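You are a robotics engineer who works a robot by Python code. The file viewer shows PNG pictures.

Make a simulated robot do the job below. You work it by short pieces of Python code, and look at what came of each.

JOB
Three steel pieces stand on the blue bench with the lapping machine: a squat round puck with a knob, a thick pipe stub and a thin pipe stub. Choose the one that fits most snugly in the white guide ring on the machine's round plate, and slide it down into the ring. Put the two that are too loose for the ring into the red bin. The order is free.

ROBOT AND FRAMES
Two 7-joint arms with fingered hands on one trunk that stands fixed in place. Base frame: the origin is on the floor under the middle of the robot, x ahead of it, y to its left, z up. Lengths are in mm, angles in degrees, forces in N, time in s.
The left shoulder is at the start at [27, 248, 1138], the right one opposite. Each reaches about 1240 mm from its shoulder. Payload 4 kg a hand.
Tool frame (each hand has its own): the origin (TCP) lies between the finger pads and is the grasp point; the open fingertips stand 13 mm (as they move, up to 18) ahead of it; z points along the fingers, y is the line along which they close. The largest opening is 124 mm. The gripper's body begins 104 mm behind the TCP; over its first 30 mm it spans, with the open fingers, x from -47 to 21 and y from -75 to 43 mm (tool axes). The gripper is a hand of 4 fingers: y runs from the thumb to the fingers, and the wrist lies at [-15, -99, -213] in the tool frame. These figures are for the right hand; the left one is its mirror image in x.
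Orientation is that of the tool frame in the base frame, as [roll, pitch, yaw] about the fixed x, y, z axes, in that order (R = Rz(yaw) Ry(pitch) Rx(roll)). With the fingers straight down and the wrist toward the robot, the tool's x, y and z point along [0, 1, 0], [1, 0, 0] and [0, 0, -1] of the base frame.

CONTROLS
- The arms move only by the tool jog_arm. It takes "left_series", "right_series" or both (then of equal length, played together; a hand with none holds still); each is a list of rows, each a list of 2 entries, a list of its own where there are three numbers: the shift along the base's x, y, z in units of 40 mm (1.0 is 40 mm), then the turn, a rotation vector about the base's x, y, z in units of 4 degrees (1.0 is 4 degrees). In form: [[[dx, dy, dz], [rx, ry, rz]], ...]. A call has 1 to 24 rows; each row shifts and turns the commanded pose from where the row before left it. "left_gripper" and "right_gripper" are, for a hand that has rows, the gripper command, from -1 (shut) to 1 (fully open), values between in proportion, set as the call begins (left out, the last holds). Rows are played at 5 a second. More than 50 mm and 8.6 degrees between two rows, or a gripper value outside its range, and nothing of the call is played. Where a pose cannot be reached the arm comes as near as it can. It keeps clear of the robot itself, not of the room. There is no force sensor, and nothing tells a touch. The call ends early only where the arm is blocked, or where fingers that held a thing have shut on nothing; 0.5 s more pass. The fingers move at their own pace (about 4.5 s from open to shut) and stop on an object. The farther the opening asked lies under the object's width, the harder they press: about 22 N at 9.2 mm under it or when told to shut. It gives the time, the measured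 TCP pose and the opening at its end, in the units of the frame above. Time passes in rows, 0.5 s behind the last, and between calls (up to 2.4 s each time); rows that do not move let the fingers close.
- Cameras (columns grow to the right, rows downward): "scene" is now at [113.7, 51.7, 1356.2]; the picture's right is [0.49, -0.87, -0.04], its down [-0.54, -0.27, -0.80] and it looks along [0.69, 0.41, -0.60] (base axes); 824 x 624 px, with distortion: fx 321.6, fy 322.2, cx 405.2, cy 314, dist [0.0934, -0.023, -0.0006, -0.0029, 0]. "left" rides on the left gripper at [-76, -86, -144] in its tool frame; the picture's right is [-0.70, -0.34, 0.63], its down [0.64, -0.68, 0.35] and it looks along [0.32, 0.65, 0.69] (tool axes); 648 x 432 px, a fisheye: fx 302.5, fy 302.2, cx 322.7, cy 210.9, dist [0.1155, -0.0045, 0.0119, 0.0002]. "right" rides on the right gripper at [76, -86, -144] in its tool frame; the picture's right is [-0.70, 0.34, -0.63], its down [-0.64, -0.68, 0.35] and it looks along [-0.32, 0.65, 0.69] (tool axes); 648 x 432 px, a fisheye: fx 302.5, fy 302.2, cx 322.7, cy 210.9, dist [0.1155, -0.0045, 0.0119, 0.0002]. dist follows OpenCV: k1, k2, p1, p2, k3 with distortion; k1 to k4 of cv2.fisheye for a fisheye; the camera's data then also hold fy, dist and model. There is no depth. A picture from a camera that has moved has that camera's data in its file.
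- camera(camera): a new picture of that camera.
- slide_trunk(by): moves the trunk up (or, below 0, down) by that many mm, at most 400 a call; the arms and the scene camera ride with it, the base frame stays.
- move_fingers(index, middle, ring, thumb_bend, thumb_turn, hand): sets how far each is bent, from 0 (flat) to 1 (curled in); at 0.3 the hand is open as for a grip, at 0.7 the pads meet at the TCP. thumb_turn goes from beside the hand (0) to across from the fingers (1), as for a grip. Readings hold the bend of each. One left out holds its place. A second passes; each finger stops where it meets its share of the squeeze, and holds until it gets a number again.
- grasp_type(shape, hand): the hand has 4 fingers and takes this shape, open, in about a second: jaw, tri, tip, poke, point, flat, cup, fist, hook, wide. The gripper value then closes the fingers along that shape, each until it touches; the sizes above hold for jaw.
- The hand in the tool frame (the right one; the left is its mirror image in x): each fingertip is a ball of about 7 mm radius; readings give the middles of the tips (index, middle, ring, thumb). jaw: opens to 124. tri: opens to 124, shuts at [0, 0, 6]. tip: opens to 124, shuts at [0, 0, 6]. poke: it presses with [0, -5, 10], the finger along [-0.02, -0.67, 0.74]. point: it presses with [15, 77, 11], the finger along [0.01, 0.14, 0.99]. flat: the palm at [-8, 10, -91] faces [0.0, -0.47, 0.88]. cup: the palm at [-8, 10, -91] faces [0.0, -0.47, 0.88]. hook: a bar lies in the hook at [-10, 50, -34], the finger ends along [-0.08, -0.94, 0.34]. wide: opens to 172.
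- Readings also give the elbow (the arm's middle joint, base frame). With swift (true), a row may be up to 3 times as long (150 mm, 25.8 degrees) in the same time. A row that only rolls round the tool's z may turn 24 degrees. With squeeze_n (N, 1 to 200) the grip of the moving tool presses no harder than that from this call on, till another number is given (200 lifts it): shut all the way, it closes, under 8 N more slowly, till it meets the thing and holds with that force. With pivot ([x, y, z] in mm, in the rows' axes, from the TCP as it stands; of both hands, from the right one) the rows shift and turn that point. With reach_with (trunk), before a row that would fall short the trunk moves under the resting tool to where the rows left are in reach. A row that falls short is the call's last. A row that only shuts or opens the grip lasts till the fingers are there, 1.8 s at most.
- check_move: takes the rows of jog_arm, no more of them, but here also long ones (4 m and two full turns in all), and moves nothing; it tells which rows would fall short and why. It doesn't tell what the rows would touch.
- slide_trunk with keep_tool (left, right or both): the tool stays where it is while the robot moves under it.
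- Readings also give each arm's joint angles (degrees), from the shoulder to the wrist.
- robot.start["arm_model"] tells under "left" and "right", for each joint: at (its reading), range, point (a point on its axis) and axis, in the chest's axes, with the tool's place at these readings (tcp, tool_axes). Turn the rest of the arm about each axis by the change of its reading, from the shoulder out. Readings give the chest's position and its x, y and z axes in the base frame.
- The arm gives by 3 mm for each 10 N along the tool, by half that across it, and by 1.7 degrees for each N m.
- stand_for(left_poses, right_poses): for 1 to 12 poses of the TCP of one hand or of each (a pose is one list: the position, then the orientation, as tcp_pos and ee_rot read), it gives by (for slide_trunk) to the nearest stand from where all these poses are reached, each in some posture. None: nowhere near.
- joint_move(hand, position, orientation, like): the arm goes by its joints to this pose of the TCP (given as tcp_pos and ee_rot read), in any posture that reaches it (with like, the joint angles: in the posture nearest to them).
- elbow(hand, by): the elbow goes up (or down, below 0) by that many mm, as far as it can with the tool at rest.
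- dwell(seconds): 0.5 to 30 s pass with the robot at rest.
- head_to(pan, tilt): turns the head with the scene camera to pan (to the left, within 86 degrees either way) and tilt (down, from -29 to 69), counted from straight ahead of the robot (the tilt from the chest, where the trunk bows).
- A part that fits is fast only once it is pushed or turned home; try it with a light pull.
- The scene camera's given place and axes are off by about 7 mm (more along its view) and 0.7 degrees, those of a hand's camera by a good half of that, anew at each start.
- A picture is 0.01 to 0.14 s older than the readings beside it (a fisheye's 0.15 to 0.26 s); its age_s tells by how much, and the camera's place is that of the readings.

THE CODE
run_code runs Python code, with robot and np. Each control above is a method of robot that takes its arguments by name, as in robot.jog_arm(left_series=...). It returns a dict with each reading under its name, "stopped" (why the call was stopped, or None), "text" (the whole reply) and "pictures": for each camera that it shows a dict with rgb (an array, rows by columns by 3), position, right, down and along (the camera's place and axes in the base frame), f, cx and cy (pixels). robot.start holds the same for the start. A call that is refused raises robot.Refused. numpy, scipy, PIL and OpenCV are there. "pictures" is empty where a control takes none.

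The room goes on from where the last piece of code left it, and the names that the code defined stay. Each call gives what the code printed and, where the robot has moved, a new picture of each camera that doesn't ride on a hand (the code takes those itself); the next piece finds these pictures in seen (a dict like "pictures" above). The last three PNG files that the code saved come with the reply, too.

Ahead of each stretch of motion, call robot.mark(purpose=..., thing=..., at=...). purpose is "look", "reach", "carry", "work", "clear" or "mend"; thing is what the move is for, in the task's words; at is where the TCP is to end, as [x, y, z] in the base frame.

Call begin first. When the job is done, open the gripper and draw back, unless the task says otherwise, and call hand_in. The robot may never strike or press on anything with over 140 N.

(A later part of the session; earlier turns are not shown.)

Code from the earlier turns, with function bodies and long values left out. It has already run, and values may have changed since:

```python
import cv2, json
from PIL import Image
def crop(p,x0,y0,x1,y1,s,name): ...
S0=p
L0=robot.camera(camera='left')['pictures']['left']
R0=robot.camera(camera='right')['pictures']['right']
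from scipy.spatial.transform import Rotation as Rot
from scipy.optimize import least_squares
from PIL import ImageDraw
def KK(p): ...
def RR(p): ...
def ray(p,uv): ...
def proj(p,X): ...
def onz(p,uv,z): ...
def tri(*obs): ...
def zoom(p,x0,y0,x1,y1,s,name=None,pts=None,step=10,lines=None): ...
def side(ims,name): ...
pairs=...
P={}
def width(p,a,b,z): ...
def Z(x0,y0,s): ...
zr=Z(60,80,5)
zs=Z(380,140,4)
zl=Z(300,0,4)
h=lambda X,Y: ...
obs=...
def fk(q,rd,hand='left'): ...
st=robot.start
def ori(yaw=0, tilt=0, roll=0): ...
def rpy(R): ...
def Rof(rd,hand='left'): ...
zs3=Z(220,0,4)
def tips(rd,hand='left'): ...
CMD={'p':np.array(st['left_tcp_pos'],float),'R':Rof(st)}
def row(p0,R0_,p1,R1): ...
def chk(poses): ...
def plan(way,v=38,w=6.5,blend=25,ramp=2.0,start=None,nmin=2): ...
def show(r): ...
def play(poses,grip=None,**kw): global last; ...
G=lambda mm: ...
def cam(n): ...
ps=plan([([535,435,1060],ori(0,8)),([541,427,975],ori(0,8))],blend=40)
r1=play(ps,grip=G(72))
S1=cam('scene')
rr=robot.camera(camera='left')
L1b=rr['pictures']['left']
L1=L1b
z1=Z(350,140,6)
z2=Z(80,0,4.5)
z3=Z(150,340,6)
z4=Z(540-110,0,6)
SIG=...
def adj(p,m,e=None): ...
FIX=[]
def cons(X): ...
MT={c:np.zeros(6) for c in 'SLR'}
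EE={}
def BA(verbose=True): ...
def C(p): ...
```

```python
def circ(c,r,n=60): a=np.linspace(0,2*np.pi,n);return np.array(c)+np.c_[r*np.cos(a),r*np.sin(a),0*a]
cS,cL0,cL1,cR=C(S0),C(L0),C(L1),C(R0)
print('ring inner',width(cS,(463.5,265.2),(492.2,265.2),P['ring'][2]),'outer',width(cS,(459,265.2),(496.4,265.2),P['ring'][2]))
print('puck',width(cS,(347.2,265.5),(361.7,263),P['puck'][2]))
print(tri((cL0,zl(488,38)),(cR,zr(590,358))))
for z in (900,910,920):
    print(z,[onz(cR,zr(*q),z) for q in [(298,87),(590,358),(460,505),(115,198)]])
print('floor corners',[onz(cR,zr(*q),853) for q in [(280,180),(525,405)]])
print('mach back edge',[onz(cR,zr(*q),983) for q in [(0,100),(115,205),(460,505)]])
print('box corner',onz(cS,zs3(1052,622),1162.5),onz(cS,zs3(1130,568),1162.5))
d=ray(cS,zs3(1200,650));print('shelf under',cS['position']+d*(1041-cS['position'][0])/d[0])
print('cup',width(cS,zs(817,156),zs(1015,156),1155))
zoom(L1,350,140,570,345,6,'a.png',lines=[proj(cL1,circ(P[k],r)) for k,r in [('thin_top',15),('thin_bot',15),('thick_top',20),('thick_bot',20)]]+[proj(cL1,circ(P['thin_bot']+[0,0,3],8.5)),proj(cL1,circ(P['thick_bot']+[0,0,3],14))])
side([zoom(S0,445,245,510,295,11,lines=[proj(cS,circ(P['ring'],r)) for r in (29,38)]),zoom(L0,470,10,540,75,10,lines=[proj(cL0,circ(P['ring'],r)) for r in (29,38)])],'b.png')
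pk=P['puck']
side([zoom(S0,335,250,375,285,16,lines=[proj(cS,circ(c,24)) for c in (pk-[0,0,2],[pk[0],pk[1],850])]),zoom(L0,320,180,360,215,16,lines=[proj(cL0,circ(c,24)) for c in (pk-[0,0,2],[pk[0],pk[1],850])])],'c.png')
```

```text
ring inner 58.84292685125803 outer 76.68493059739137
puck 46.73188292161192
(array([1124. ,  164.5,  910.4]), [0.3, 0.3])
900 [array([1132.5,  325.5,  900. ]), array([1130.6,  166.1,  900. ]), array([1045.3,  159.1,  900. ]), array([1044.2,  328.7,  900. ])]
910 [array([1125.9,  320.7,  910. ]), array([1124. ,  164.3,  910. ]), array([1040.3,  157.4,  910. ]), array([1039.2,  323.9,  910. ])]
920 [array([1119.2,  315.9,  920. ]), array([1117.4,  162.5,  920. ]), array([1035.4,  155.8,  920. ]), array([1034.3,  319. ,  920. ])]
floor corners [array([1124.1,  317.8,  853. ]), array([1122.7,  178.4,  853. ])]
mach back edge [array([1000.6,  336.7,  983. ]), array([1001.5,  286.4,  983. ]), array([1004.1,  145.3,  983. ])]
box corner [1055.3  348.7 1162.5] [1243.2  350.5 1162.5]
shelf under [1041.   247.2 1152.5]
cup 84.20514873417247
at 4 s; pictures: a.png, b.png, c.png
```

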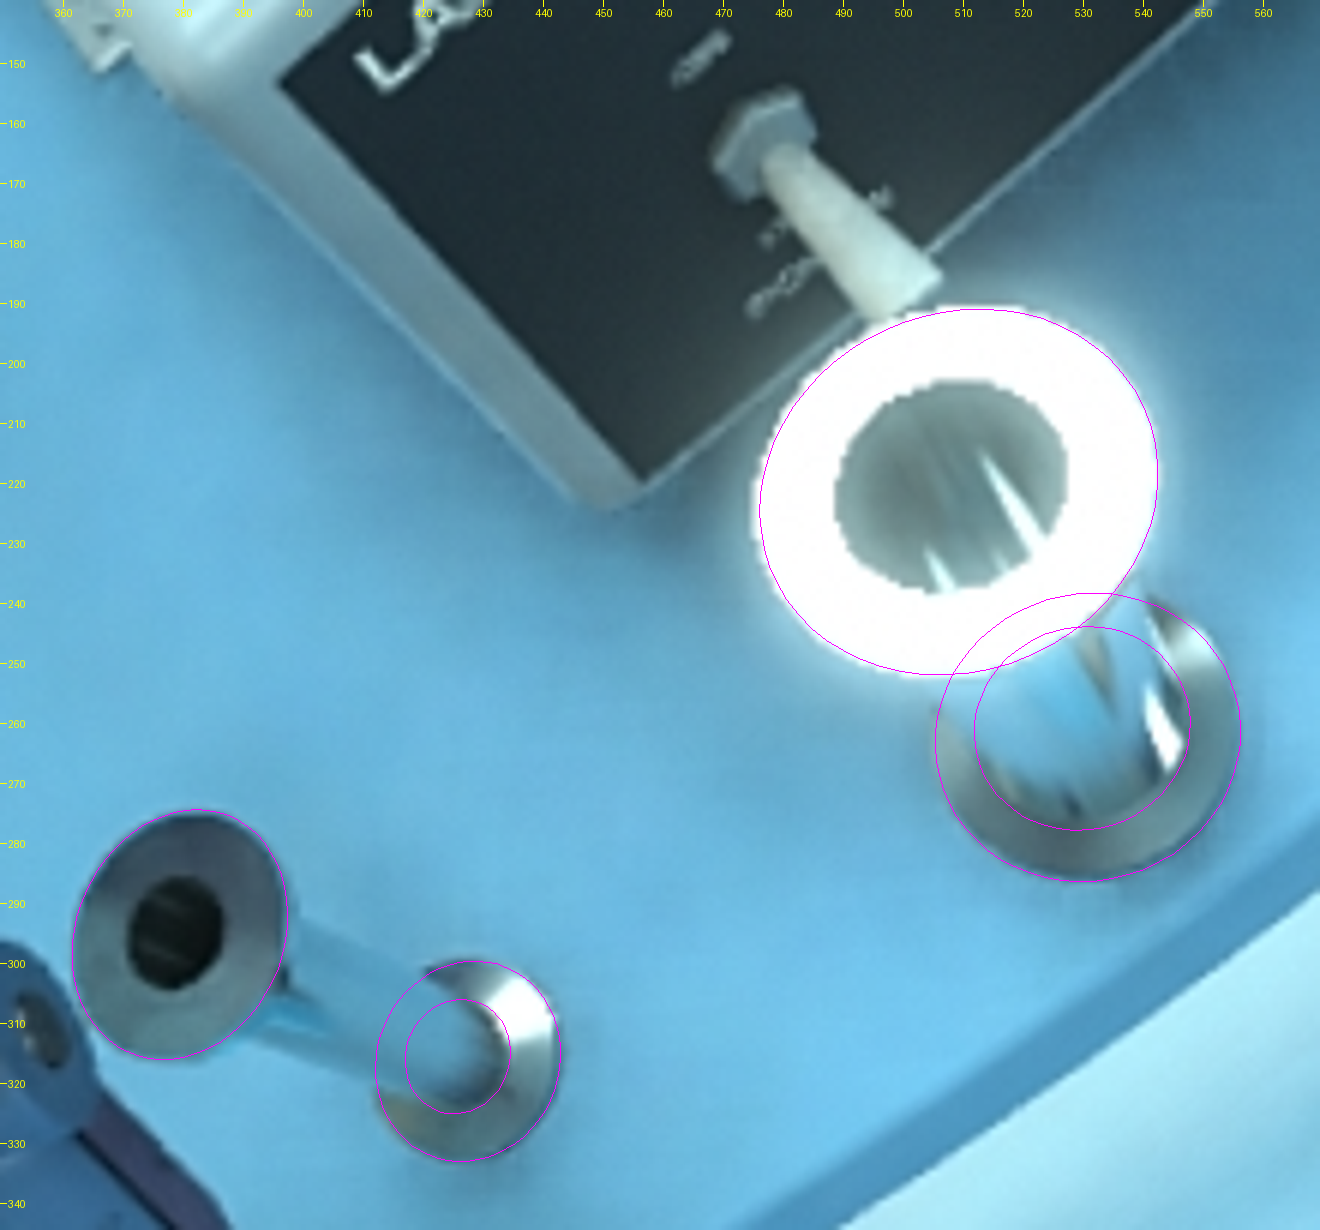

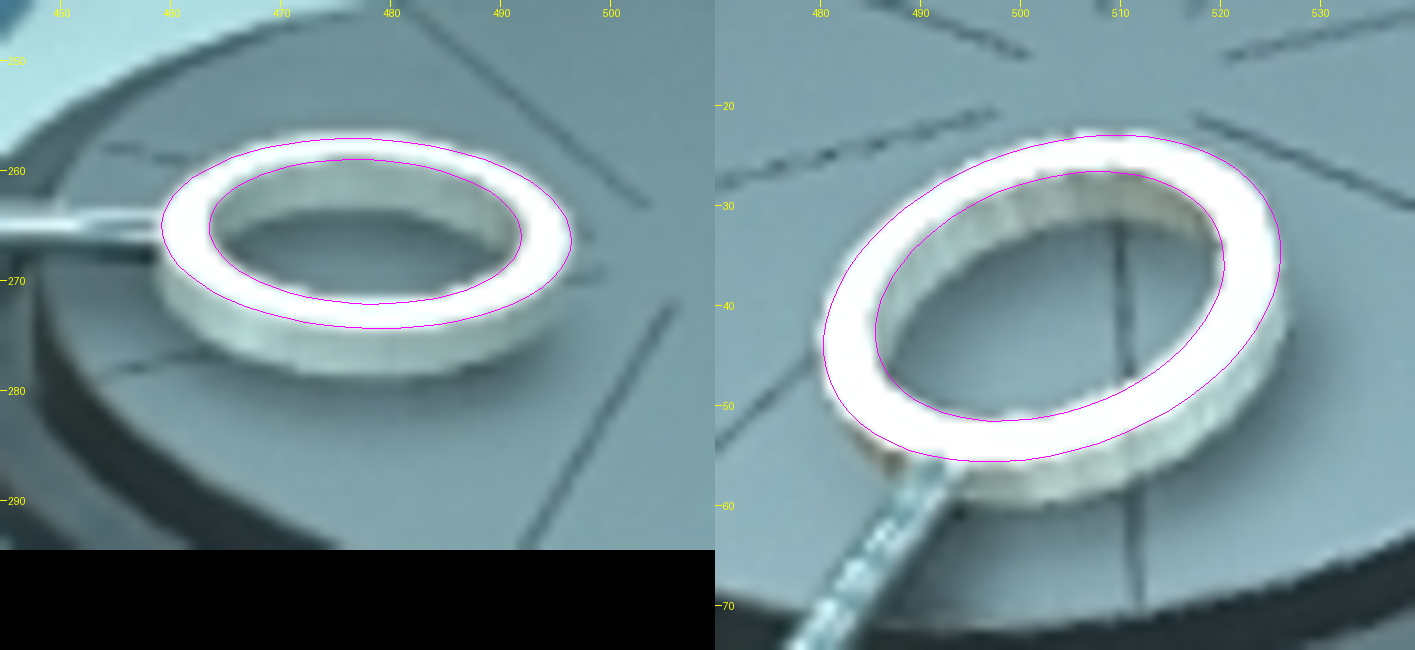

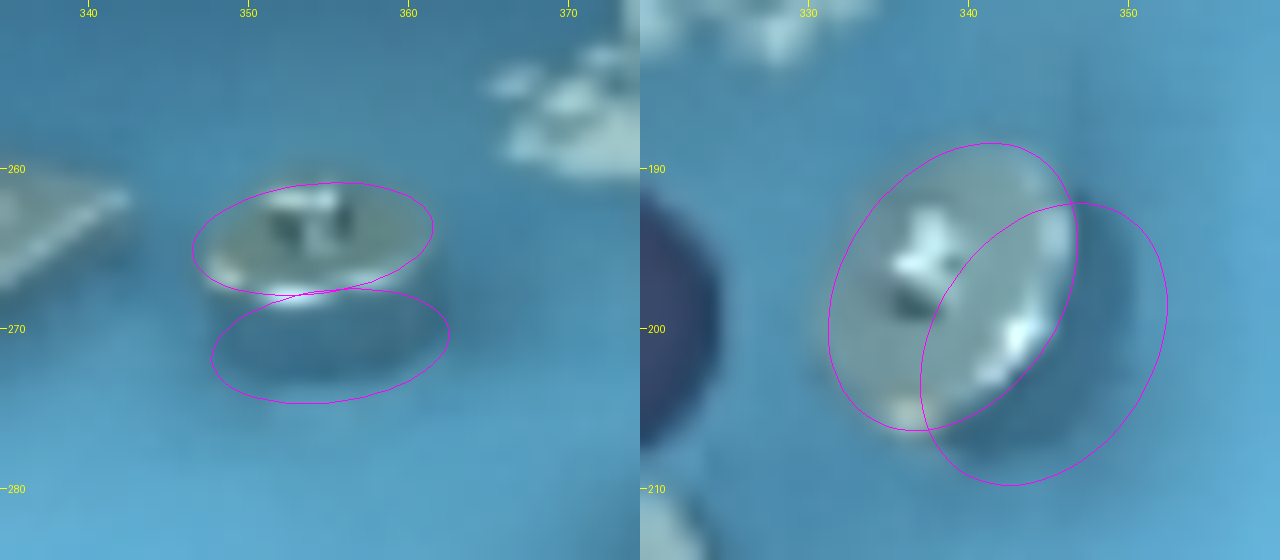

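```python
def tool_x(p,rd,uv,x):
    R=Rof(rd);o=(p['position']-rd['left_tcp_pos'])@R;d=ray(p,uv)@R;return o+d*(x-o[0])/d[0]
for p_,rd,js in [(cL0,st,[(620,665),(745,745),(548,322),(608,357)]),(cL1,r1,[(603,562),(712,622),(560,338),(630,393)])]:
    print([tool_x(p_,rd,h(*j),x) for j,x in zip(js,(-11,-9,-20,-17))],rd['left_fingertips'])
zz=Z(20,0,4)
for a,b in zip([(533,425),(541,579),(871,446),(914,545)],[(620,665),(745,745),(548,322),(608,357)]):
    X,e=tri((cS,zz(*a)),(cL0,h(*b)));print((X-st['left_tcp_pos'])@Rof(st),e)
def sdbox(X,lo,hi):
    q=np.maximum(np.array(lo)-X,X-np.array(hi));return np.linalg.norm(np.maximum(q,0),axis=1)+np.minimum(q.max(1),0)
def sdcyl(X,c,r,z0,z1):
    q=np.c_[np.hypot(X[:,0]-c[0],X[:,1]-c[1])-r,np.maximum(z0-X[:,2],X[:,2]-z1)];return np.linalg.norm(np.maximum(q,0),axis=1)+np.minimum(q.max(1),0)
def sdcap(X,a,b,r):
    a=np.array(a,float);b=np.array(b,float);t=np.clip((X-a)@(b-a)/((b-a)@(b-a)),0,1);return np.linalg.norm(X-a-t[:,None]*(b-a),axis=1)-r
OB={'shelf':lambda X:sdbox(X,[1041,248,1148],[1245,1200,1163]),'box':lambda X:sdbox(X,[1042,349,1163],[1245,1100,1800]),
'machine':lambda X:sdbox(X,[584,-20,850],[1004,365,986]),'plate':lambda X:sdcyl(X,(757,177),140,980,1010),'ring':lambda X:sdcyl(X,(716,232),38,1000,1025),
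'ringarm':lambda X:sdcap(X,(700,260,1022),(655,325,1022),5),
'post':lambda X:sdcyl(X,(935,106),9,980,1122),'cup':lambda X:sdcyl(X,(922,49),46,1070,1156),'nozzle':lambda X:sdcap(X,(823,117,1062),(922,49,1075),4),
'bottle':lambda X:np.minimum(sdcyl(X,(825,530),35,850,990),sdcyl(X,(825,530),19,850,1024)),'switch':lambda X:sdcap(X,P['switch_tip'],P['switch_base'],5),
'thick':lambda X:sdcyl(X,P['thick_top'],20,850,931),
'bin':lambda X:np.min([sdbox(X,[1123,160,850],[1126,323,910]),sdbox(X,[1028,160,850],[1031,323,910]),sdbox(X,[1028,160,850],[1126,166,910]),sdbox(X,[1028,319,850],[1126,323,910])],axis=0)}
def seg(a,b,r,n,nm,r2=None): return [(np.array(a)+(np.array(b)-np.array(a))*t,r+((r2 or r)-r)*t,nm) for t in np.linspace(0,1,n)]
def hand_spheres(w):
    y=w/2+7;S=[(np.array([15,-99,-213.]),51,'wrist')]+seg([15,-72,-177],[15,-50,-148],36,3,'flange')+[(np.array([-79,-92,-151.]),19,'cam')]+seg([-79,-92,-151],[-15,-60,-165],9,4,'cam')
    for x0,x1,z in [(-12,-8,6),(11,9,6),(35,25,1)]:
        S+=seg([x0*.6+4,-40,-135],[x0,28,-88],16,5,'palm',14)+seg([x0,28,-88],[(x0+x1)/2,28+y*.48,-42],10,4,'fing')+seg([(x0+x1)/2,28+y*.48,-42],[x1,y,z],10,5,'fing',8)
    S+=seg([-6,-18,-108],[0,-15-y*.5,-55],19,4,'thumb',14)+seg([0,-15-y*.5,-55],[0,-y,6],12,6,'thumb',8)
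    return S
def elbow_guess(W,sh=np.array([27.5,248,1137.4]),drop=0):
    d=W-sh;D=np.linalg.norm(d);u=d/D;a=(521.3**2-481.3**2+D*D)/(2*D);hh=np.sqrt(max(521.3**2-a*a,0));n=np.cross([0,0,1],u);n/=np.linalg.norm(n);m=np.cross(u,n)
    return sh+a*u+hh*(n*np.cos(np.radians(drop))-m*np.sin(np.radians(drop))),D
def clear(poses,w,held=None,skip=(),sub=4,start=None,verbose=True):
    S=hand_spheres(w)+(held or []);c=np.array([s[0] for s in S],float);r=np.array([s[1] for s in S]);nm=[s[2] for s in S]
    best={};p0,R0_=start or (CMD['p'],CMD['R']);Dm=0
    for i,(p1,R1) in enumerate(poses):
        rv=Rot.from_matrix(R1@R0_.T).as_rotvec()
        for t in np.arange(1,sub+1)/sub:
            p=np.array(p0)+(np.array(p1)-p0)*t;R=Rot.from_rotvec(rv*t).as_matrix()@R0_;X=c@R.T+p
            E,D=elbow_guess(X[0]);Dm=max(Dm,D);F=X[0]+(E-X[0])*np.linspace(.1,1,12)[:,None]
            XX=np.r_[X,F];rr=np.r_[r,np.linspace(48,62,12)];nn=nm+['forearm']*12
            for k,f in OB.items():
                if k in skip: continue
                d=f(XX)-rr;j=d.argmin()
                if k not in best or d[j]<best[k][0]: best[k]=(round(float(d[j]),1),nn[j],i)
        p0,R0_=p1,R1
    if verbose: print({k:v for k,v in sorted(best.items(),key=lambda kv:kv[1][0]) if v[0]<60},'reach',round(Dm))
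    return best
def stub_held(R,depth,rf,rt):
    S=[(np.array([0,0,depth-z])@R,rt,'held') for z in np.linspace(rt,80-rt,6)]
    for z in (2,78): S+=[(q@R,2,'held') for q in circ([0,0,depth-z],rf-2,13)]
    return S
Hthin=stub_held(ori(0,8),24,15,8.5)
g=np.array([538,429,906.])
way=[([538,429,1010],ori(0,8)),([560,400,1115],ori(-3,14)),([800,275,1120],ori(-15,28)),([985,222,1085],ori(-15,30)),([1050,212,1020],ori(-15,20)),([1078,210,985],ori(-15,8)),([1078,210,910],ori(-15,8))]
ps=plan(way,start=(g,ori(0,8)),v=45);print(len(ps));_=clear(ps,17,Hthin,start=(g,ori(0,8)))
_=clear([way[-1]],50,start=way[-2])
```

```text
[array([-11. , -47.4, -59.3]), array([ -9. , -63.6, -25.9]), array([-20. ,  51.9, -53.3]), array([-17. ,  60.7, -21.2])] [[-8.3, 68.5, 4.5], [9.0, 68.7, 4.1], [25.7, 70.2, -0.2], [0.4, -68.9, 0.8]]
[array([-11. , -23.8, -55.1]), array([ -9. , -32.3, -18. ]), array([-20. ,  45.7, -52.2]), array([-17. ,  43.9, -19.9])] [[-8.1, 43.0, 4.9], [8.8, 43.0, 4.5], [25.4, 43.1, -0.3], [0.3, -42.9, 4.8]]
[-12.1 -48.2 -60.8] [0.1, 0.1]
[ -7.2 -63.3 -23. ] [0.2, 0.2]
[-16.8  59.4 -48.1] [0.3, 0.3]
[-14.9  65.5 -16.8] [0.3, 0.3]
23
{'shelf': (5.2, 'palm', 17), 'bin': (15.0, 'fing', 22), 'machine': (17.9, 'held', 17), 'post': (30.3, 'cam', 20), 'ringarm': (36.2, 'held', 8), 'plate': (38.8, 'held', 13), 'ring': (48.3, 'held', 10), 'cup': (51.7, 'cam', 20)} reach 932
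{'bin': (0.5, 'fing', 0), 'shelf': (13.1, 'flange', 0), 'machine': (22.5, 'thumb', 0), 'post': (30.5, 'cam', 0), 'plate': (45.3, 'cam', 0), 'ringarm': (47.3, 'forearm', 0), 'cup': (51.9, 'cam', 0)} reach 932
at 4 s; pictures: none, as the robot has not moved
```

```python
cS1=C(S1)
side([zoom(S1,320,250,385,335,11,pts=proj(cS1,tips(r1))),zoom(L1,260,150,400,380,4.5,pts=proj(cL1,tips(r1)))],'a.png')
```

```text
at 4 s; pictures: a.png
```

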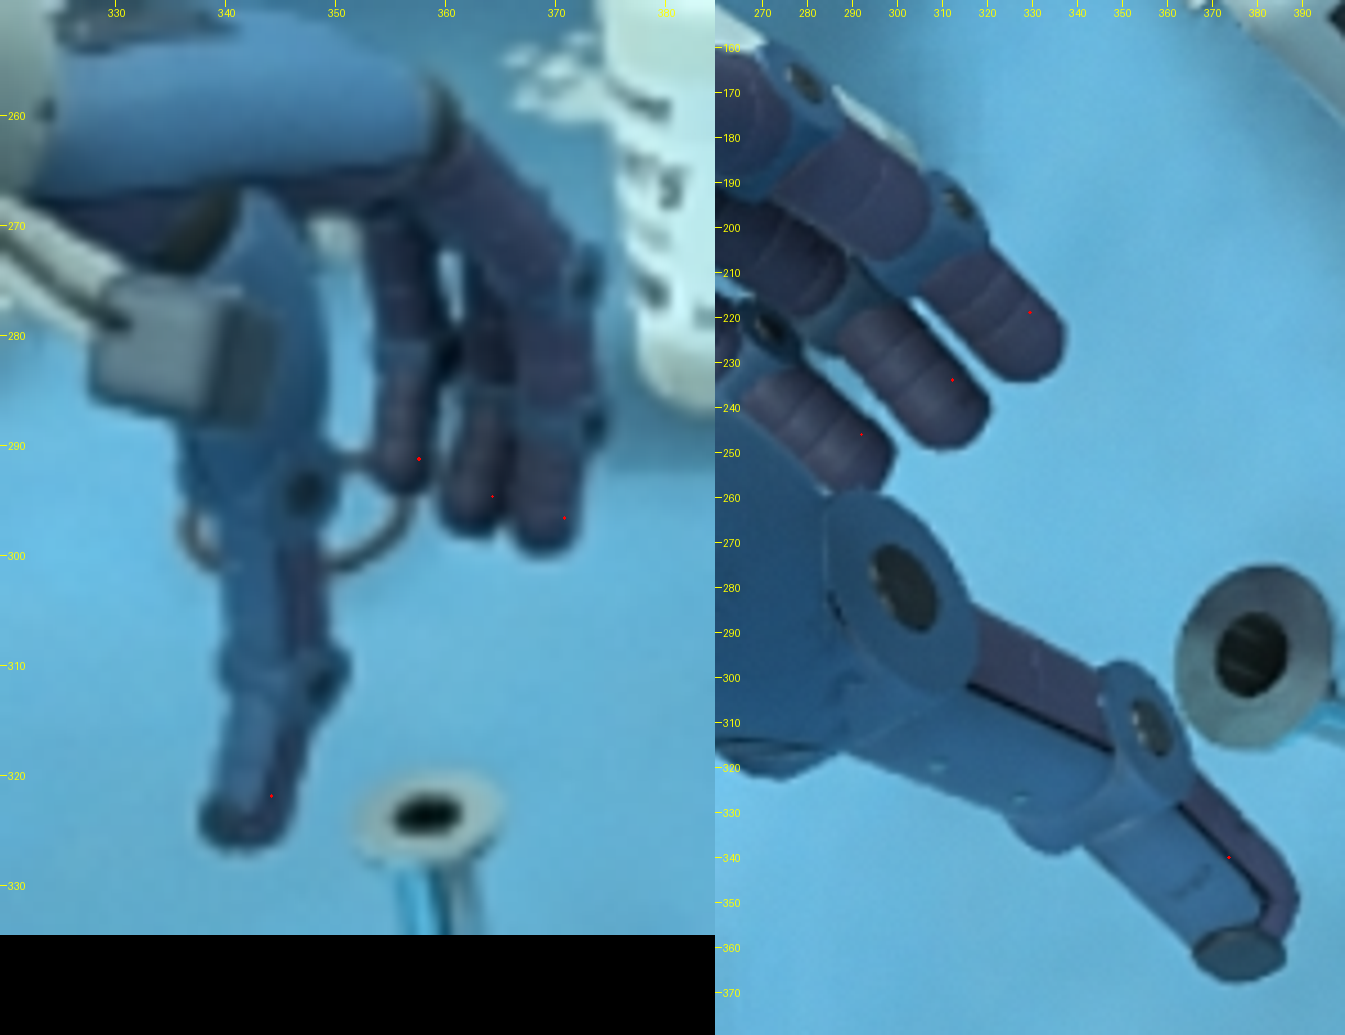

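```python
za=Z(320,250,11);zb=lambda X,Y:Z(260,150,4.5)(X-715,Y)
for n_,a,b in [('tMCP',(304,494),(906,588)),('tIP',(323,682),(1151,727)),('tnail',(220,822),(1240,955)),('ttip',(252,815),(1245,900)),('iPIP',(588,275),(805,84)),('iDIP',(595,424),(958,203)),('itip',(545,525),(1024,342)),('mtip',(472,508),(946,408))]:
    X,e=tri((cS1,za(*a)),(cL1,zb(*b)));print(n_,(X-r1['left_tcp_pos'])@Rof(r1),e)
for n_,b,x in [('ttip',(1245,900),0),('itip',(1024,342),-8.1),('mtip',(946,408),8.8),('tIP',(1151,727),-8),('tMCP',(906,588),-11)]: print(n_,tool_x(cL1,r1,zb(*b),x))
zc=Z(250,160,4)
for n_,b,x in [('ttip',(580,945),0),('itip',(266,162),-8.3),('mtip',(202,222),9)]: print(n_,tool_x(cL0,st,zc(*b),x))
# rectified side view of the hand in the plane x=0 of the tool
def rect(p,rd,x=0,ys=(-90,90),zs=(-125,60),s=4,name=None):
    yy,zz_=np.meshgrid(np.arange(ys[0],ys[1],1/s),np.arange(zs[0],zs[1],1/s));X=np.c_[np.full(yy.size,x),yy.ravel(),zz_.ravel()]@Rof(rd).T+rd['left_tcp_pos']
    uv=proj(p,X).reshape(*yy.shape,2).astype(np.float32);im=Image.fromarray(cv2.remap(p['rgb'],uv[...,0],uv[...,1],cv2.INTER_CUBIC));d=ImageDraw.Draw(im)
    for y in range(-200,200,20): d.line([(y-ys[0])*s,0,(y-ys[0])*s,im.height],fill=(255,255,0) if y==0 else (120,120,120));d.text(((y-ys[0])*s+2,2),str(y),fill=(255,255,0))
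    for z in range(-200,200,20): d.line([0,(z-zs[0])*s,im.width,(z-zs[0])*s],fill=(255,255,0) if z==0 else (120,120,120));d.text((2,(z-zs[0])*s+2),str(z),fill=(255,255,0))
    for t in rd['left_fingertips']: d.ellipse([(t[1]-7-ys[0])*s,(t[2]-7-zs[0])*s,(t[1]+7-ys[0])*s,(t[2]+7-zs[0])*s],outline=(255,0,0))
    return im
side([rect(cL0,st),rect(cL1,r1)],'a.png');side([rect(cS,st),rect(cS1,r1)],'b.png')
```

```text
tMCP [-12.2 -24.7 -56.1] [0.0, 0.0]
tIP [ -9.4 -32.2 -17.3] [0.6, 0.6]
tnail [  2.5 -54.4   1.5] [0.1, 0.1]
ttip [  0.7 -48.4   4.7] [0.0, 0.0]
iPIP [-14.6  58.9 -43.7] [0.4, 0.4]
iDIP [-14.1  51.5 -14. ] [0.2, 0.2]
itip [-4.1 41.3  6.8] [0.2, 0.2]
mtip [13.8 42.1  7.8] [0.3, 0.3]
ttip [  0.  -48.7   3.3]
itip [-8.1 33.8 -1.7]
mtip [ 8.8 35.1 -0.8]
tIP [ -8.  -31.8 -15.5]
tMCP [-11.  -23.5 -54.4]
ttip [  0.  -74.    0.8]
itip [-8.3 59.3  0. ]
mtip [ 9.  60.1  0.8]
at 4 s; pictures: a.png, b.png
```

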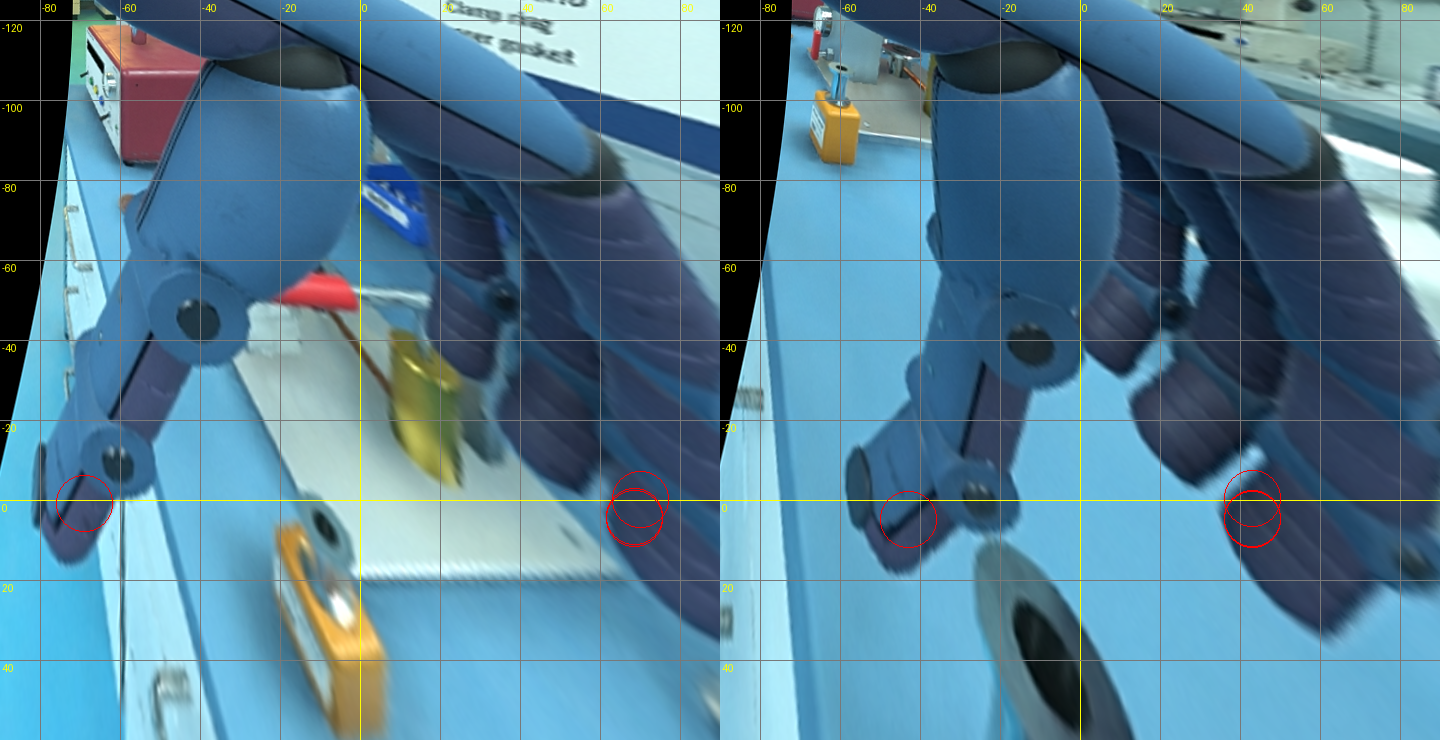

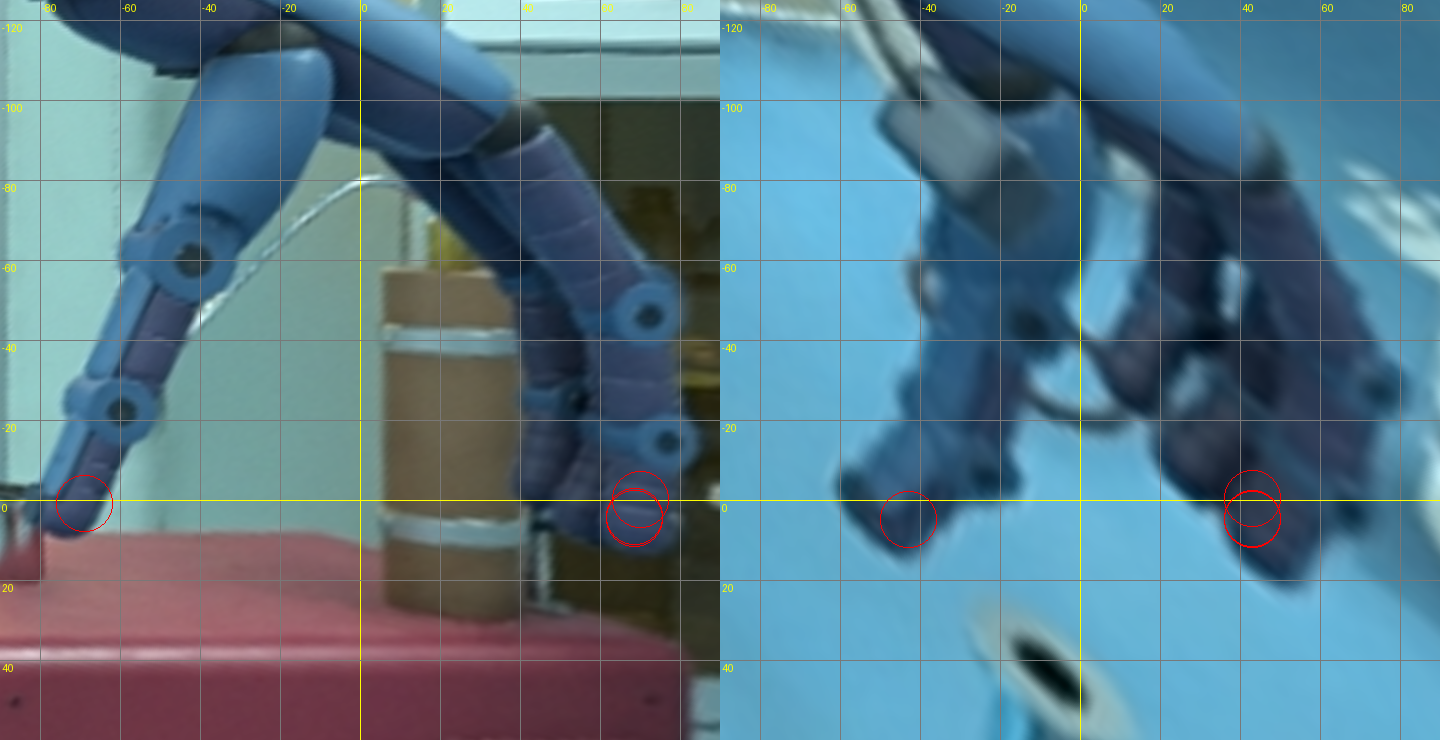

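```python
CMD['p']=np.array(r1['left_tcp_pos'],float)
ps=plan([([538,429,925],ori(0,10))],v=25)
_=clear(ps,60)
r2=play(ps,grip=G(50))
L2=cam('left');S2=cam('scene')
for p_,n_,c_ in [(L2,'L2','L'),(S2,'S2','S')]: p_['name']=n_;p_['cam']=c_
side([zoom(S2,320,270,385,365,10,pts=proj(C(S2),tips(r2))),zoom(L2,260,150,430,380,4.2,pts=proj(C(L2),tips(r2)),lines=[proj(C(L2),circ(P[k],15)) for k in ('thin_top','thin_bot')])],'a.png')
side([rect(C(L2),r2),rect(C(S2),r2)],'b.png')
```

```text
{'machine': (44.1, 'fing', 3)} reach 431
t 5.3 stopped None tcp [539.5, 426.7, 926.1] rot [169.9, -0.1, 90.1] cmd [538. 429. 925.] [170.   0.  90.] w 51.6
 tips [[-7.7, 32.1, 5.1], [10.0, 31.9, 4.4], [24.8, 33.5, 0.0], [0.0, -32.8, 6.4]] bend [0.54, 0.54, 0.54, 0.53, 1.0] 
 q [-18.1, 86.3, 22.3, 139.1, 49.3, -62.3, 56.6] elbow [51.1, 768.3, 1106.3] chest [-9.2, 3.2, 1137.8]
at 5 s; pictures: scene, a.png, b.png
```

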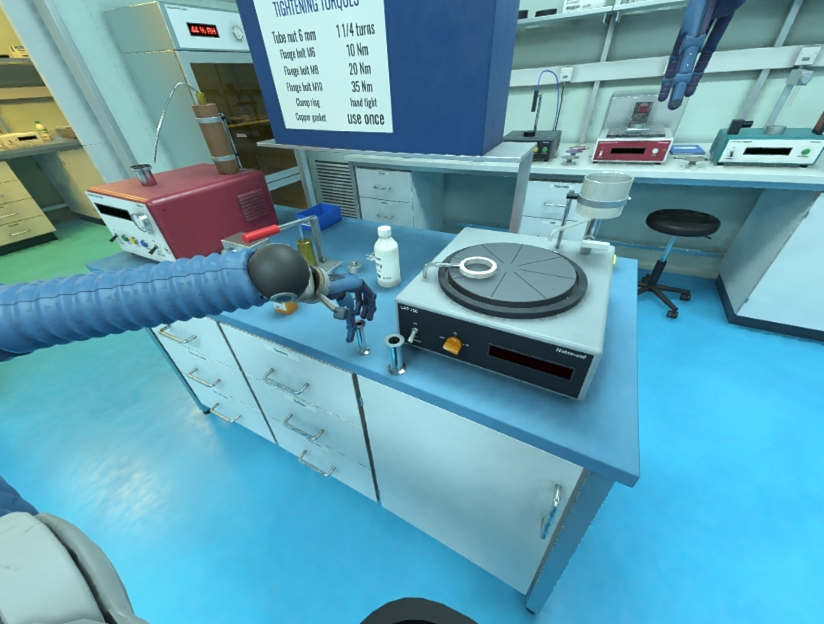

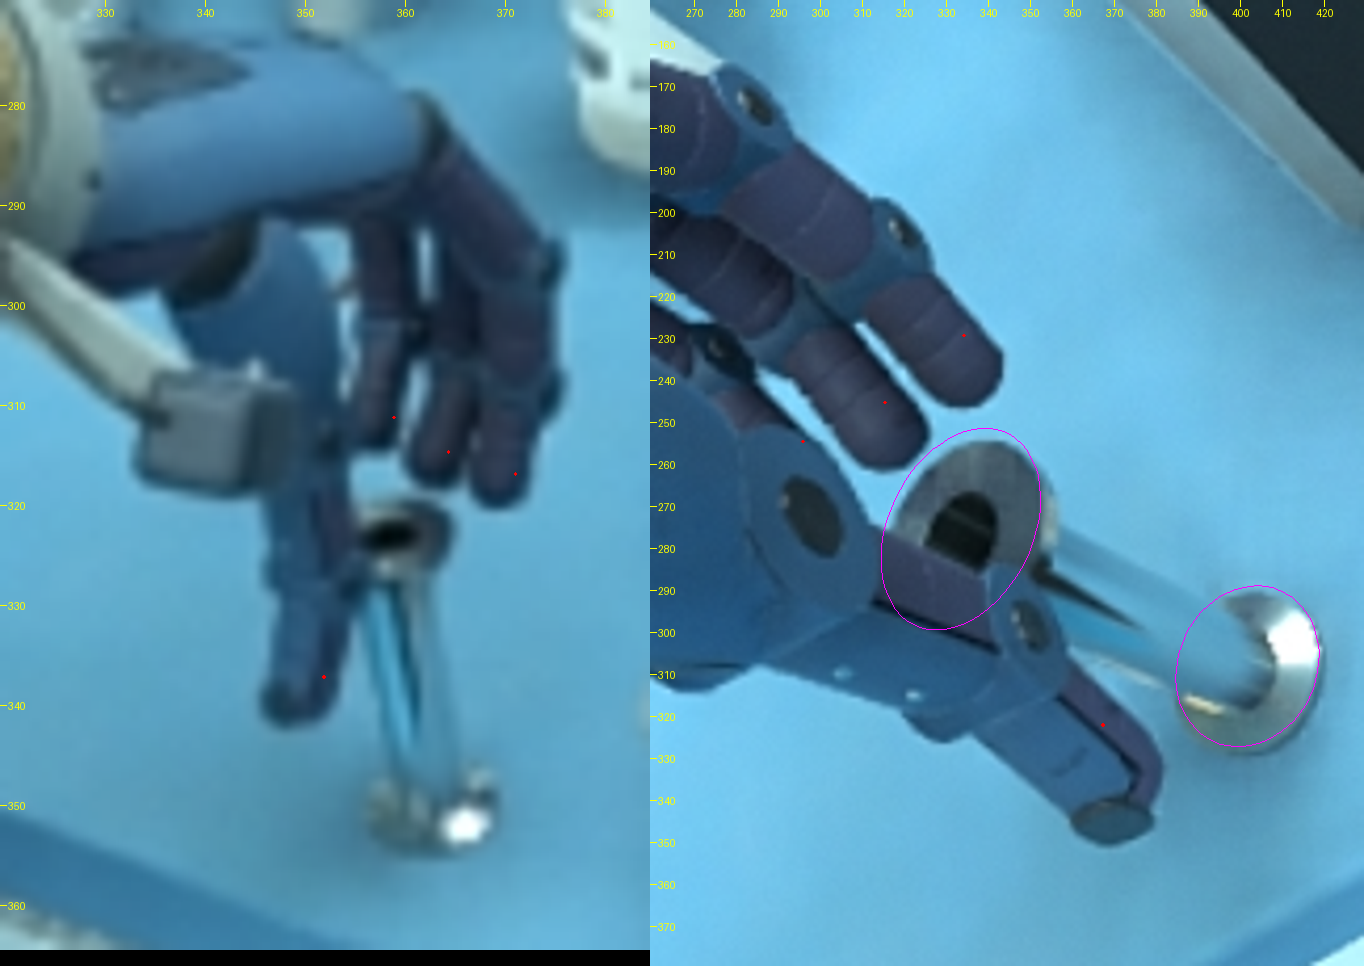

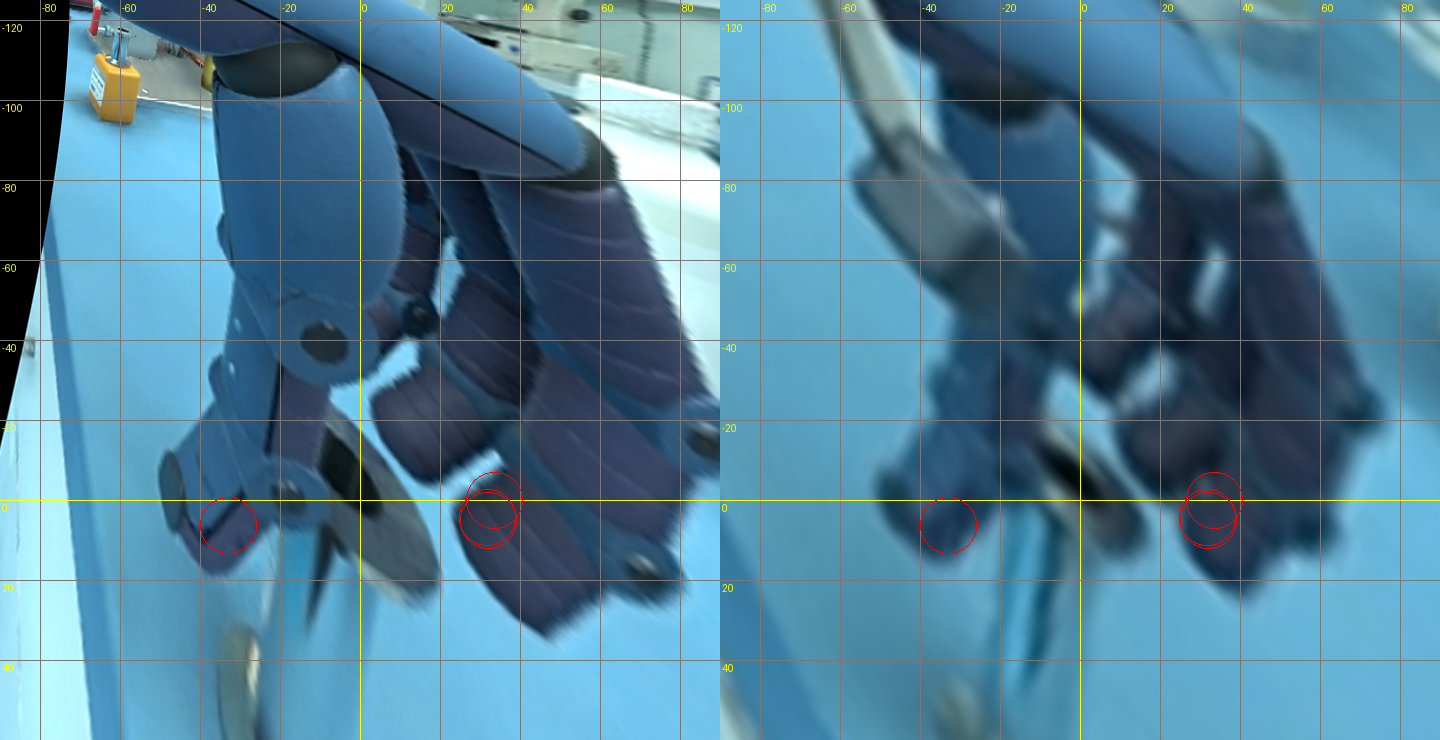

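```python
zd=Z(320,270,10);ze=lambda X,Y:Z(260,150,4.2)(X-650,Y);zf=lambda X,Y:Z(220,160,4)(X-720,Y);zg=lambda X,Y:Z(640,0,4)(X-1040,Y)
for p_,rd in [(L0,st),(L1,r1),(L2,r2)]: print(np.round((p_['position']-rd['left_tcp_pos'])@Rof(rd),2).tolist())
print(S0['position'],S1['position'],S2['position'])
FIX[:]=[(L0,tips(st)[0],zc(266,162),2),(L0,tips(st)[1],zc(202,222),2),(L1,tips(r1)[0],zb(1024,342),2),(L1,tips(r1)[1],zb(946,408),2),
(L2,tips(r2)[0],ze(962,368),2),(L2,tips(r2)[1],ze(886,429),2),(R0,tips(st,'right')[0],zf(1140,153),2),(R0,tips(st,'right')[1],zf(1206,211),2),
(S0,tips(st)[0],zz(918,607),1.5),(S0,tips(st,'right')[0],zg(1126,399),1),(S0,tips(st,'right')[2],zg(1233,380),1),
(S1,tips(r1)[0],za(545,525),.8),(S1,tips(r1)[1],za(472,508),.8),(S2,tips(r2)[0],zd(499,480),.8),(S2,tips(r2)[1],zd(434,462),.8)]
obs['thin_top'].append((L2,ze(961,533)));obs['thin_bot'].append((L2,ze(1249,672)))
def BA(verbose=True):
    keys=list(obs);pics={}
    for k in keys:
        for p,_ in obs[k]: pics[p['name']]=p
    for f in FIX: pics[f[0]['name']]=f[0]
    names=list(pics)
    by={n:[(i,uv,SIG.get(k,.6)) for i,k in enumerate(keys) for p,uv in obs[k] if p['name']==n] for n in names}
    x0=np.r_[np.concatenate([MT[c] for c in 'SLR']),np.zeros(6*len(names)),np.concatenate([tri(*[(adj(p,MT[p['cam']]),uv) for p,uv in obs[k]])[0] for k in keys])]
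    def un(x): return dict(zip('SLR',x[:18].reshape(3,6))),dict(zip(names,x[18:18+6*len(names)].reshape(-1,6))),x[18+6*len(names):].reshape(-1,3)
    def f(x):
        m,e,X=un(x);r=[m['S']/[4,4,7,.45,.45,.45],m['L']/[2.2,2.2,3.5,.25,.25,.25],m['R']/[2.2,2.2,3.5,.25,.25,.25]]
        for n in names:
            r.append(e[n]/[.9,.9,.9,.09,.09,.09]);q=adj(pics[n],m[pics[n]['cam']],e[n])
            if by[n]:
                idx=[b[0] for b in by[n]];r.append(((np.atleast_2d(proj(q,X[idx]))-np.array([b[1] for b in by[n]]))/np.array([b[2] for b in by[n]])[:,None]).ravel())
            fx=[f_ for f_ in FIX if f_[0]['name']==n]
            if fx:
                q=adj(pics[n],m[pics[n]['cam']])
                for p,Y,uv,s in fx: r.append((proj(q,Y)-uv)/s)
        r.append(cons(dict(zip(keys,X))));return np.concatenate(r)
    s=least_squares(f,x0,loss='soft_l1',f_scale=2,x_scale='jac',max_nfev=12);m,e,X=un(s.x);MT.update(m);EE.update(e)
    sd=np.sqrt(np.diag(np.linalg.pinv(s.jac.T@s.jac)));_,_,SX=un(sd)
    print('cost',s.cost,len(s.fun)-len(x0),{c:np.round(m[c],2).tolist() for c in m});print({n:np.round(e[n],2).tolist() for n in e})
    print('fix',[(p['name'],np.round(proj(adj(p,m[p['cam']]),Y)-uv,1).tolist()) for p,Y,uv,_ in FIX])
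    for k,x,sx in zip(keys,X,SX):
        P[k]=x
        if verbose is True or k in verbose: print(k,x,'+-',sx,[round(float(np.linalg.norm(proj(C(p),x)-uv)),1) for p,uv in obs[k]])
BA()
def true_tool(p,rd):
    e=EE.get(p['name'],np.zeros(6));Q=Rot.from_rotvec(np.radians(e[3:])).as_matrix().T
    return p['position']+e[:3]+Q@(np.array(rd['left_tcp_pos'])-p['position']),Q@Rof(rd)
tp,tR=true_tool(L2,r2);print(tp,(P['thin_top']-tp)@tR,P['thin_top']-tp)
```

```text
[-75.55, -86.02, -143.05]
[-75.42, -86.33, -144.23]
[-75.19, -86.73, -143.97]
[ 113.7   51.7 1356.2] [ 113.9   51.3 1356.2] [ 114.2   51.2 1355.3]
cost 16.796344677397357 103 {'S': [0.16, -0.84, 5.93, -0.65, 0.13, -0.83], 'L': [-0.07, -3.07, -0.25, 0.04, 0.02, 0.01], 'R': [3.11, -0.06, 2.52, 0.09, -0.39, 0.05]}
{'S0': [0.15, 0.3, -0.09, -0.03, -0.0, -0.03], 'L0': [-0.34, 0.03, -0.05, -0.02, -0.04, -0.01], 'R0': [0.02, -0.52, 0.02, 0.04, 0.01, 0.02], 'L1': [-0.35, 0.19, -0.16, 0.0, -0.01, -0.01], 'L2': [0.53, -0.02, 0.28, 0.0, 0.03, 0.01], 'S1': [-0.0, -0.0, 0.0, -0.0, 0.0, -0.0], 'S2': [0.0, -0.0, 0.0, -0.0, 0.0, -0.0]}
fix [('L0', [-0.4, -0.1]), ('L0', [-0.5, -0.5]), ('L1', [0.8, -0.2]), ('L1', [1.0, -0.1]), ('L2', [0.1, -1.3]), ('L2', [-0.6, -0.1]), ('R0', [1.3, -0.9]), ('R0', [-1.1, -0.3]), ('S0', [0.5, 0.6]), ('S0', [0.3, -0.1]), ('S0', [0.4, 0.1]), ('S1', [-0.1, 0.1]), ('S1', [0.0, -0.2]), ('S2', [-0.1, 0.1]), ('S2', [-0.3, -0.2])]
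mach_back_left [1000.9  358.5  986.7] +- [5.2 3.5 5. ] [1.0, 0.6, 0.2]
post_top [ 937.5  103.2 1122.8] +- [2.9 1.4 2.6] [0.4, 0.1]
post_base [937.4 102.9 985.8] +- [3.  1.5 3.3] [0.7, 0.1]
nozzle [ 825.7  113.7 1055.4] +- [3.  1.9 3.8] [0.0, 0.0]
cup_top [ 924.2   45.9 1156.5] +- [4.  2.1 4.5] [1.4, 0.7]
bench_corner [1246.   -98.6  850.6] +- [5.4 2.9 2.7] [0.7, 0.7]
shelf_front [1041.8  244.2 1165. ] +- [4.4 2.5 2.8] [0.3, 0.2]
shelf_back [1238.5  245.7 1164.7] +- [8.7 3.5 3.2] [0.4, 0.1]
plate_c [ 758.4  173.6 1012.1] +- [3.2 1.4 2.4] [0.1, 0.1]
switch_tip [561.7 313.9 907. ] +- [2.9 1.4 4. ] [0.4, 0.8, 0.5]
switch_base [584.6 313.9 918. ] +- [2.4 1.2 2.6] [0.2, 0.7, 0.3]
pump_corner [866.9 735.  862.7] +- [5.5 3.9 5. ] [0.2, 0.1]
brass_top [775.3 790.4 964.4] +- [8.1 7.2 7.2] [0.7, 0.5]
gauge_top [588.7 710.4 952.3] +- [2.2 2.3 2.2] [0.4, 0.1, 0.1]
sheet_br [1044.4  612.4 1212.7] +- [4.6 2.5 1.9] [0.1, 0.1, 0.1]
thin_top [540.4 426.1 931.7] +- [1.9 1.3 2. ] [0.2, 0.1, 0.0, 0.1]
thick_top [525.8 328.9 931.8] +- [1.9 1.2 2.2] [0.1, 0.0, 0.0]
ring [ 717.5  228.8 1026.4] +- [2.9 1.3 2.3] [0.2, 0.2]
puck [845.2 669.8 878.2] +- [5.  3.2 4.6] [0.4, 0.3]
thin_bot [540.3 426.1 852.5] +- [1.9 1.3 2.3] [0.3, 0.3, 0.2, 0.3]
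thick_bot [525.8 328.9 852.5] +- [1.9 1.2 2.3] [0.0, 0.6, 0.3]
oring [709.1 599.8 852.5] +- [2.9 2.1 2.6] [0.1, 0.1]
cap [ 826.9  525.9 1024.6] +- [5.9 3.  3.1] [0.7, 0.5, 0.6]
panel_tl [586.7 353.8 978.5] +- [2.2 1.1 2.1] [0.7, 0.2, 0.3]
panel_bl [586.5 353.6 874.8] +- [2.2 1.2 3. ] [0.7, 0.0]
disp_bl [585.9 153.5 913. ] +- [2.2 1.2 2.3] [0.2, 0.9, 0.4]
disp_tl [585.7 153.5 938.2] +- [2.2 1.2 2.2] [0.2, 0.3, 0.2]
green [2415.9  393.9  929.2] +- [44.8  6.7  8.7] [0.1, 0.1]
yellow [2420.9  446.8  928.5] +- [46.   7.6  8.9] [0.0, 0.0]
[540.1 426.7 926.4] [-0.5  1.2 -5.2] [ 0.3 -0.6  5.3]
at 5 s; pictures: none, as the robot has not moved
```

```python
g=CMD['p']+[-3.5,-0.8,-2.5]
r3=play([(g,CMD['R'])]*2,grip=-1,squeeze_n=14)
def snap(i,which='LS'):
    out=[]
    for c_ in which:
        p_=cam({'L':'left','S':'scene','R':'right'}[c_]);p_['name']=c_+str(i);p_['cam']=c_;globals()[p_['name']]=p_;out.append(p_)
    return out
snap(3)
side([zoom(S3,320,270,385,365,10,pts=proj(C(S3),tips(r3)),lines=[proj(C(S3),circ(P[k],15)) for k in ('thin_top','thin_bot')]),zoom(L3,260,150,430,380,4.2,pts=proj(C(L3),tips(r3)),lines=[proj(C(L3),circ(P[k],15)) for k in ('thin_top','thin_bot')])],'a.png')
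```

```text
t 6.2 stopped None tcp [536.8, 426.5, 923.3] rot [169.9, -0.1, 90.1] cmd [534.5 428.2 922.5] [170.   0.  90.] w 30.6
 tips [[-7.8, 21.3, 4.9], [8.7, 21.7, 5.2], [25.2, 22.0, -0.4], [0.1, -23.2, 7.4]] bend [0.6, 0.6, 0.61, 0.59, 1.0] 
 q [-18.2, 85.4, 22.4, 139.6, 49.0, -62.9, 56.2] elbow [43.6, 767.5, 1098.3] chest [-9.2, 3.2, 1137.8]
at 6 s; pictures: scene, a.png
```

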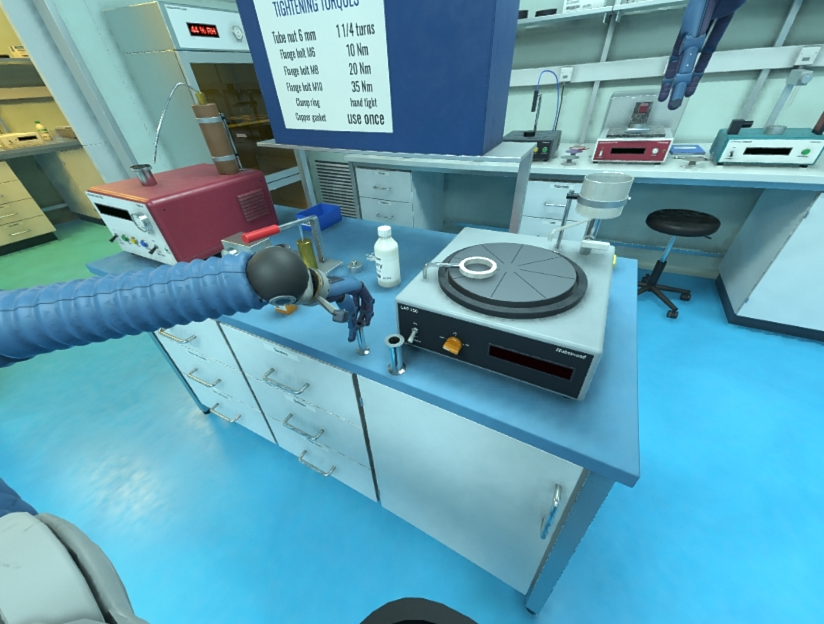

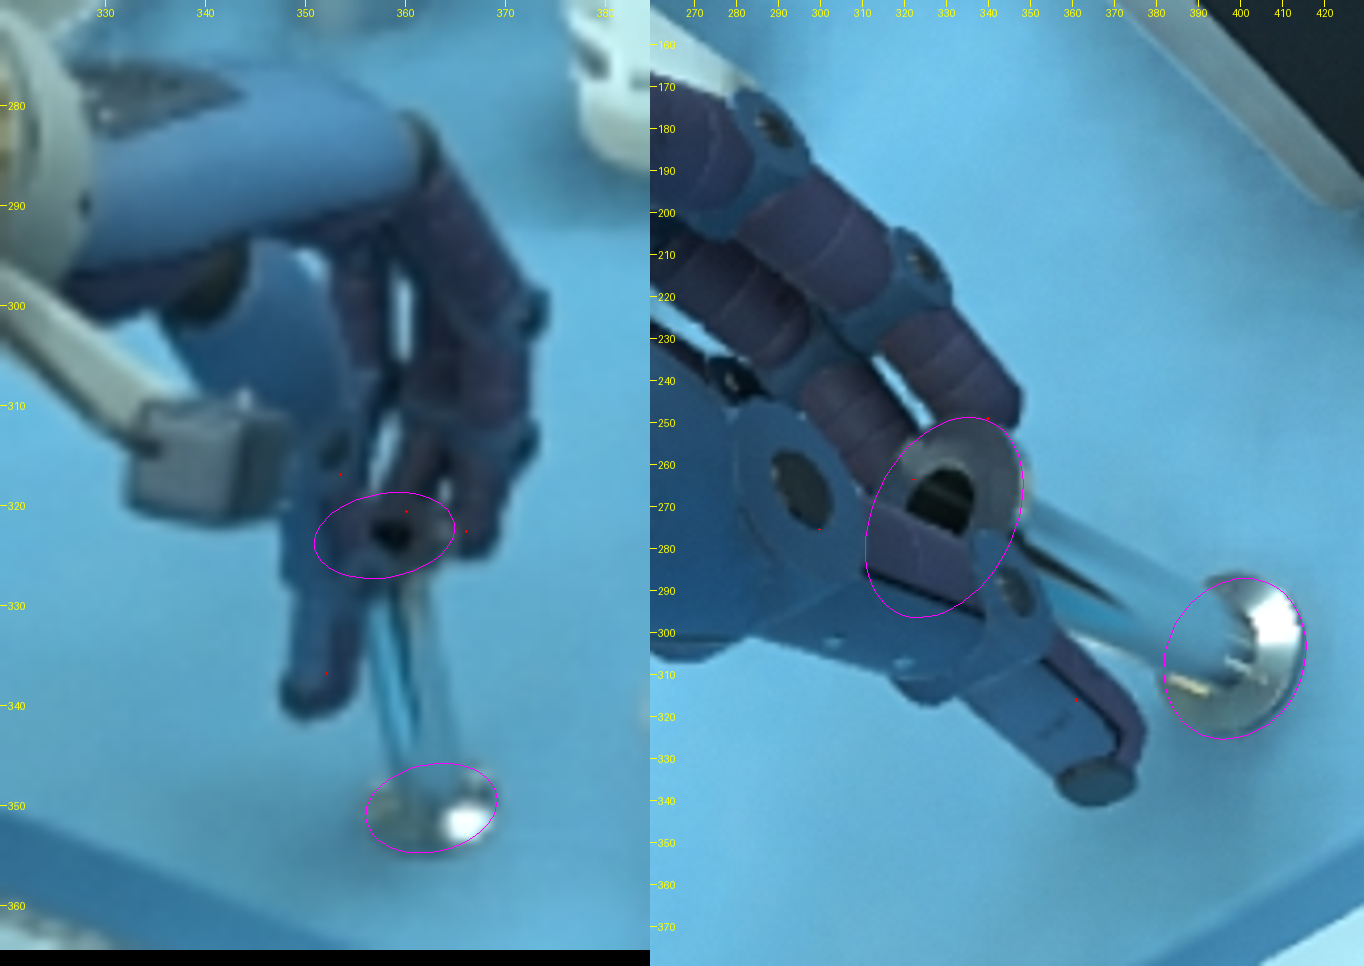

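```python
snap(4)
side([zoom(S4,320,270,385,365,10,lines=[proj(C(S4),circ(P[k],15)) for k in ('thin_top','thin_bot')]),zoom(L4,260,150,430,380,4.2,lines=[proj(C(L4),circ(P[k],15)) for k in ('thin_top','thin_bot')])],'a.png')
print(L3['position'],L4['position'])
cS,cL0,cL1,cR=C(S0),C(L0),C(L1),C(R0)
print(tri((cL0,zl(488,38)),(cR,zr(590,358))))
for z in (905,912):
    print(z,[onz(cR,zr(*q),z) for q in [(298,87),(590,358),(460,505),(115,198)]])
print('floor corners',[onz(cR,zr(*q),854) for q in [(280,180),(525,405)]])
print('mach back edge',[onz(cR,zr(*q),985) for q in [(0,100),(115,205),(460,505)]])
```

```text
[ 426.6  350.6 1050.2] [ 426.6  350.6 1050.2]
(array([1126.5,  160.1,  911.9]), [0.1, 0.1])
905 [array([1132.9,  319.3,  905. ]), array([1131.2,  161.4,  905. ]), array([1046.5,  154.5,  905. ]), array([1045.3,  322.5,  905. ])]
912 [array([1128.3,  315.9,  912. ]), array([1126.5,  160.2,  912. ]), array([1043. ,  153.4,  912. ]), array([1041.8,  319.1,  912. ])]
floor corners [array([1127.3,  313.3,  854. ]), array([1126. ,  174.2,  854. ])]
mach back edge [array([1003.,  332.,  985.]), array([1003.9,  282. ,  985. ]), array([1006.6,  141.5,  985. ])]
at 6 s; pictures: a.png
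```

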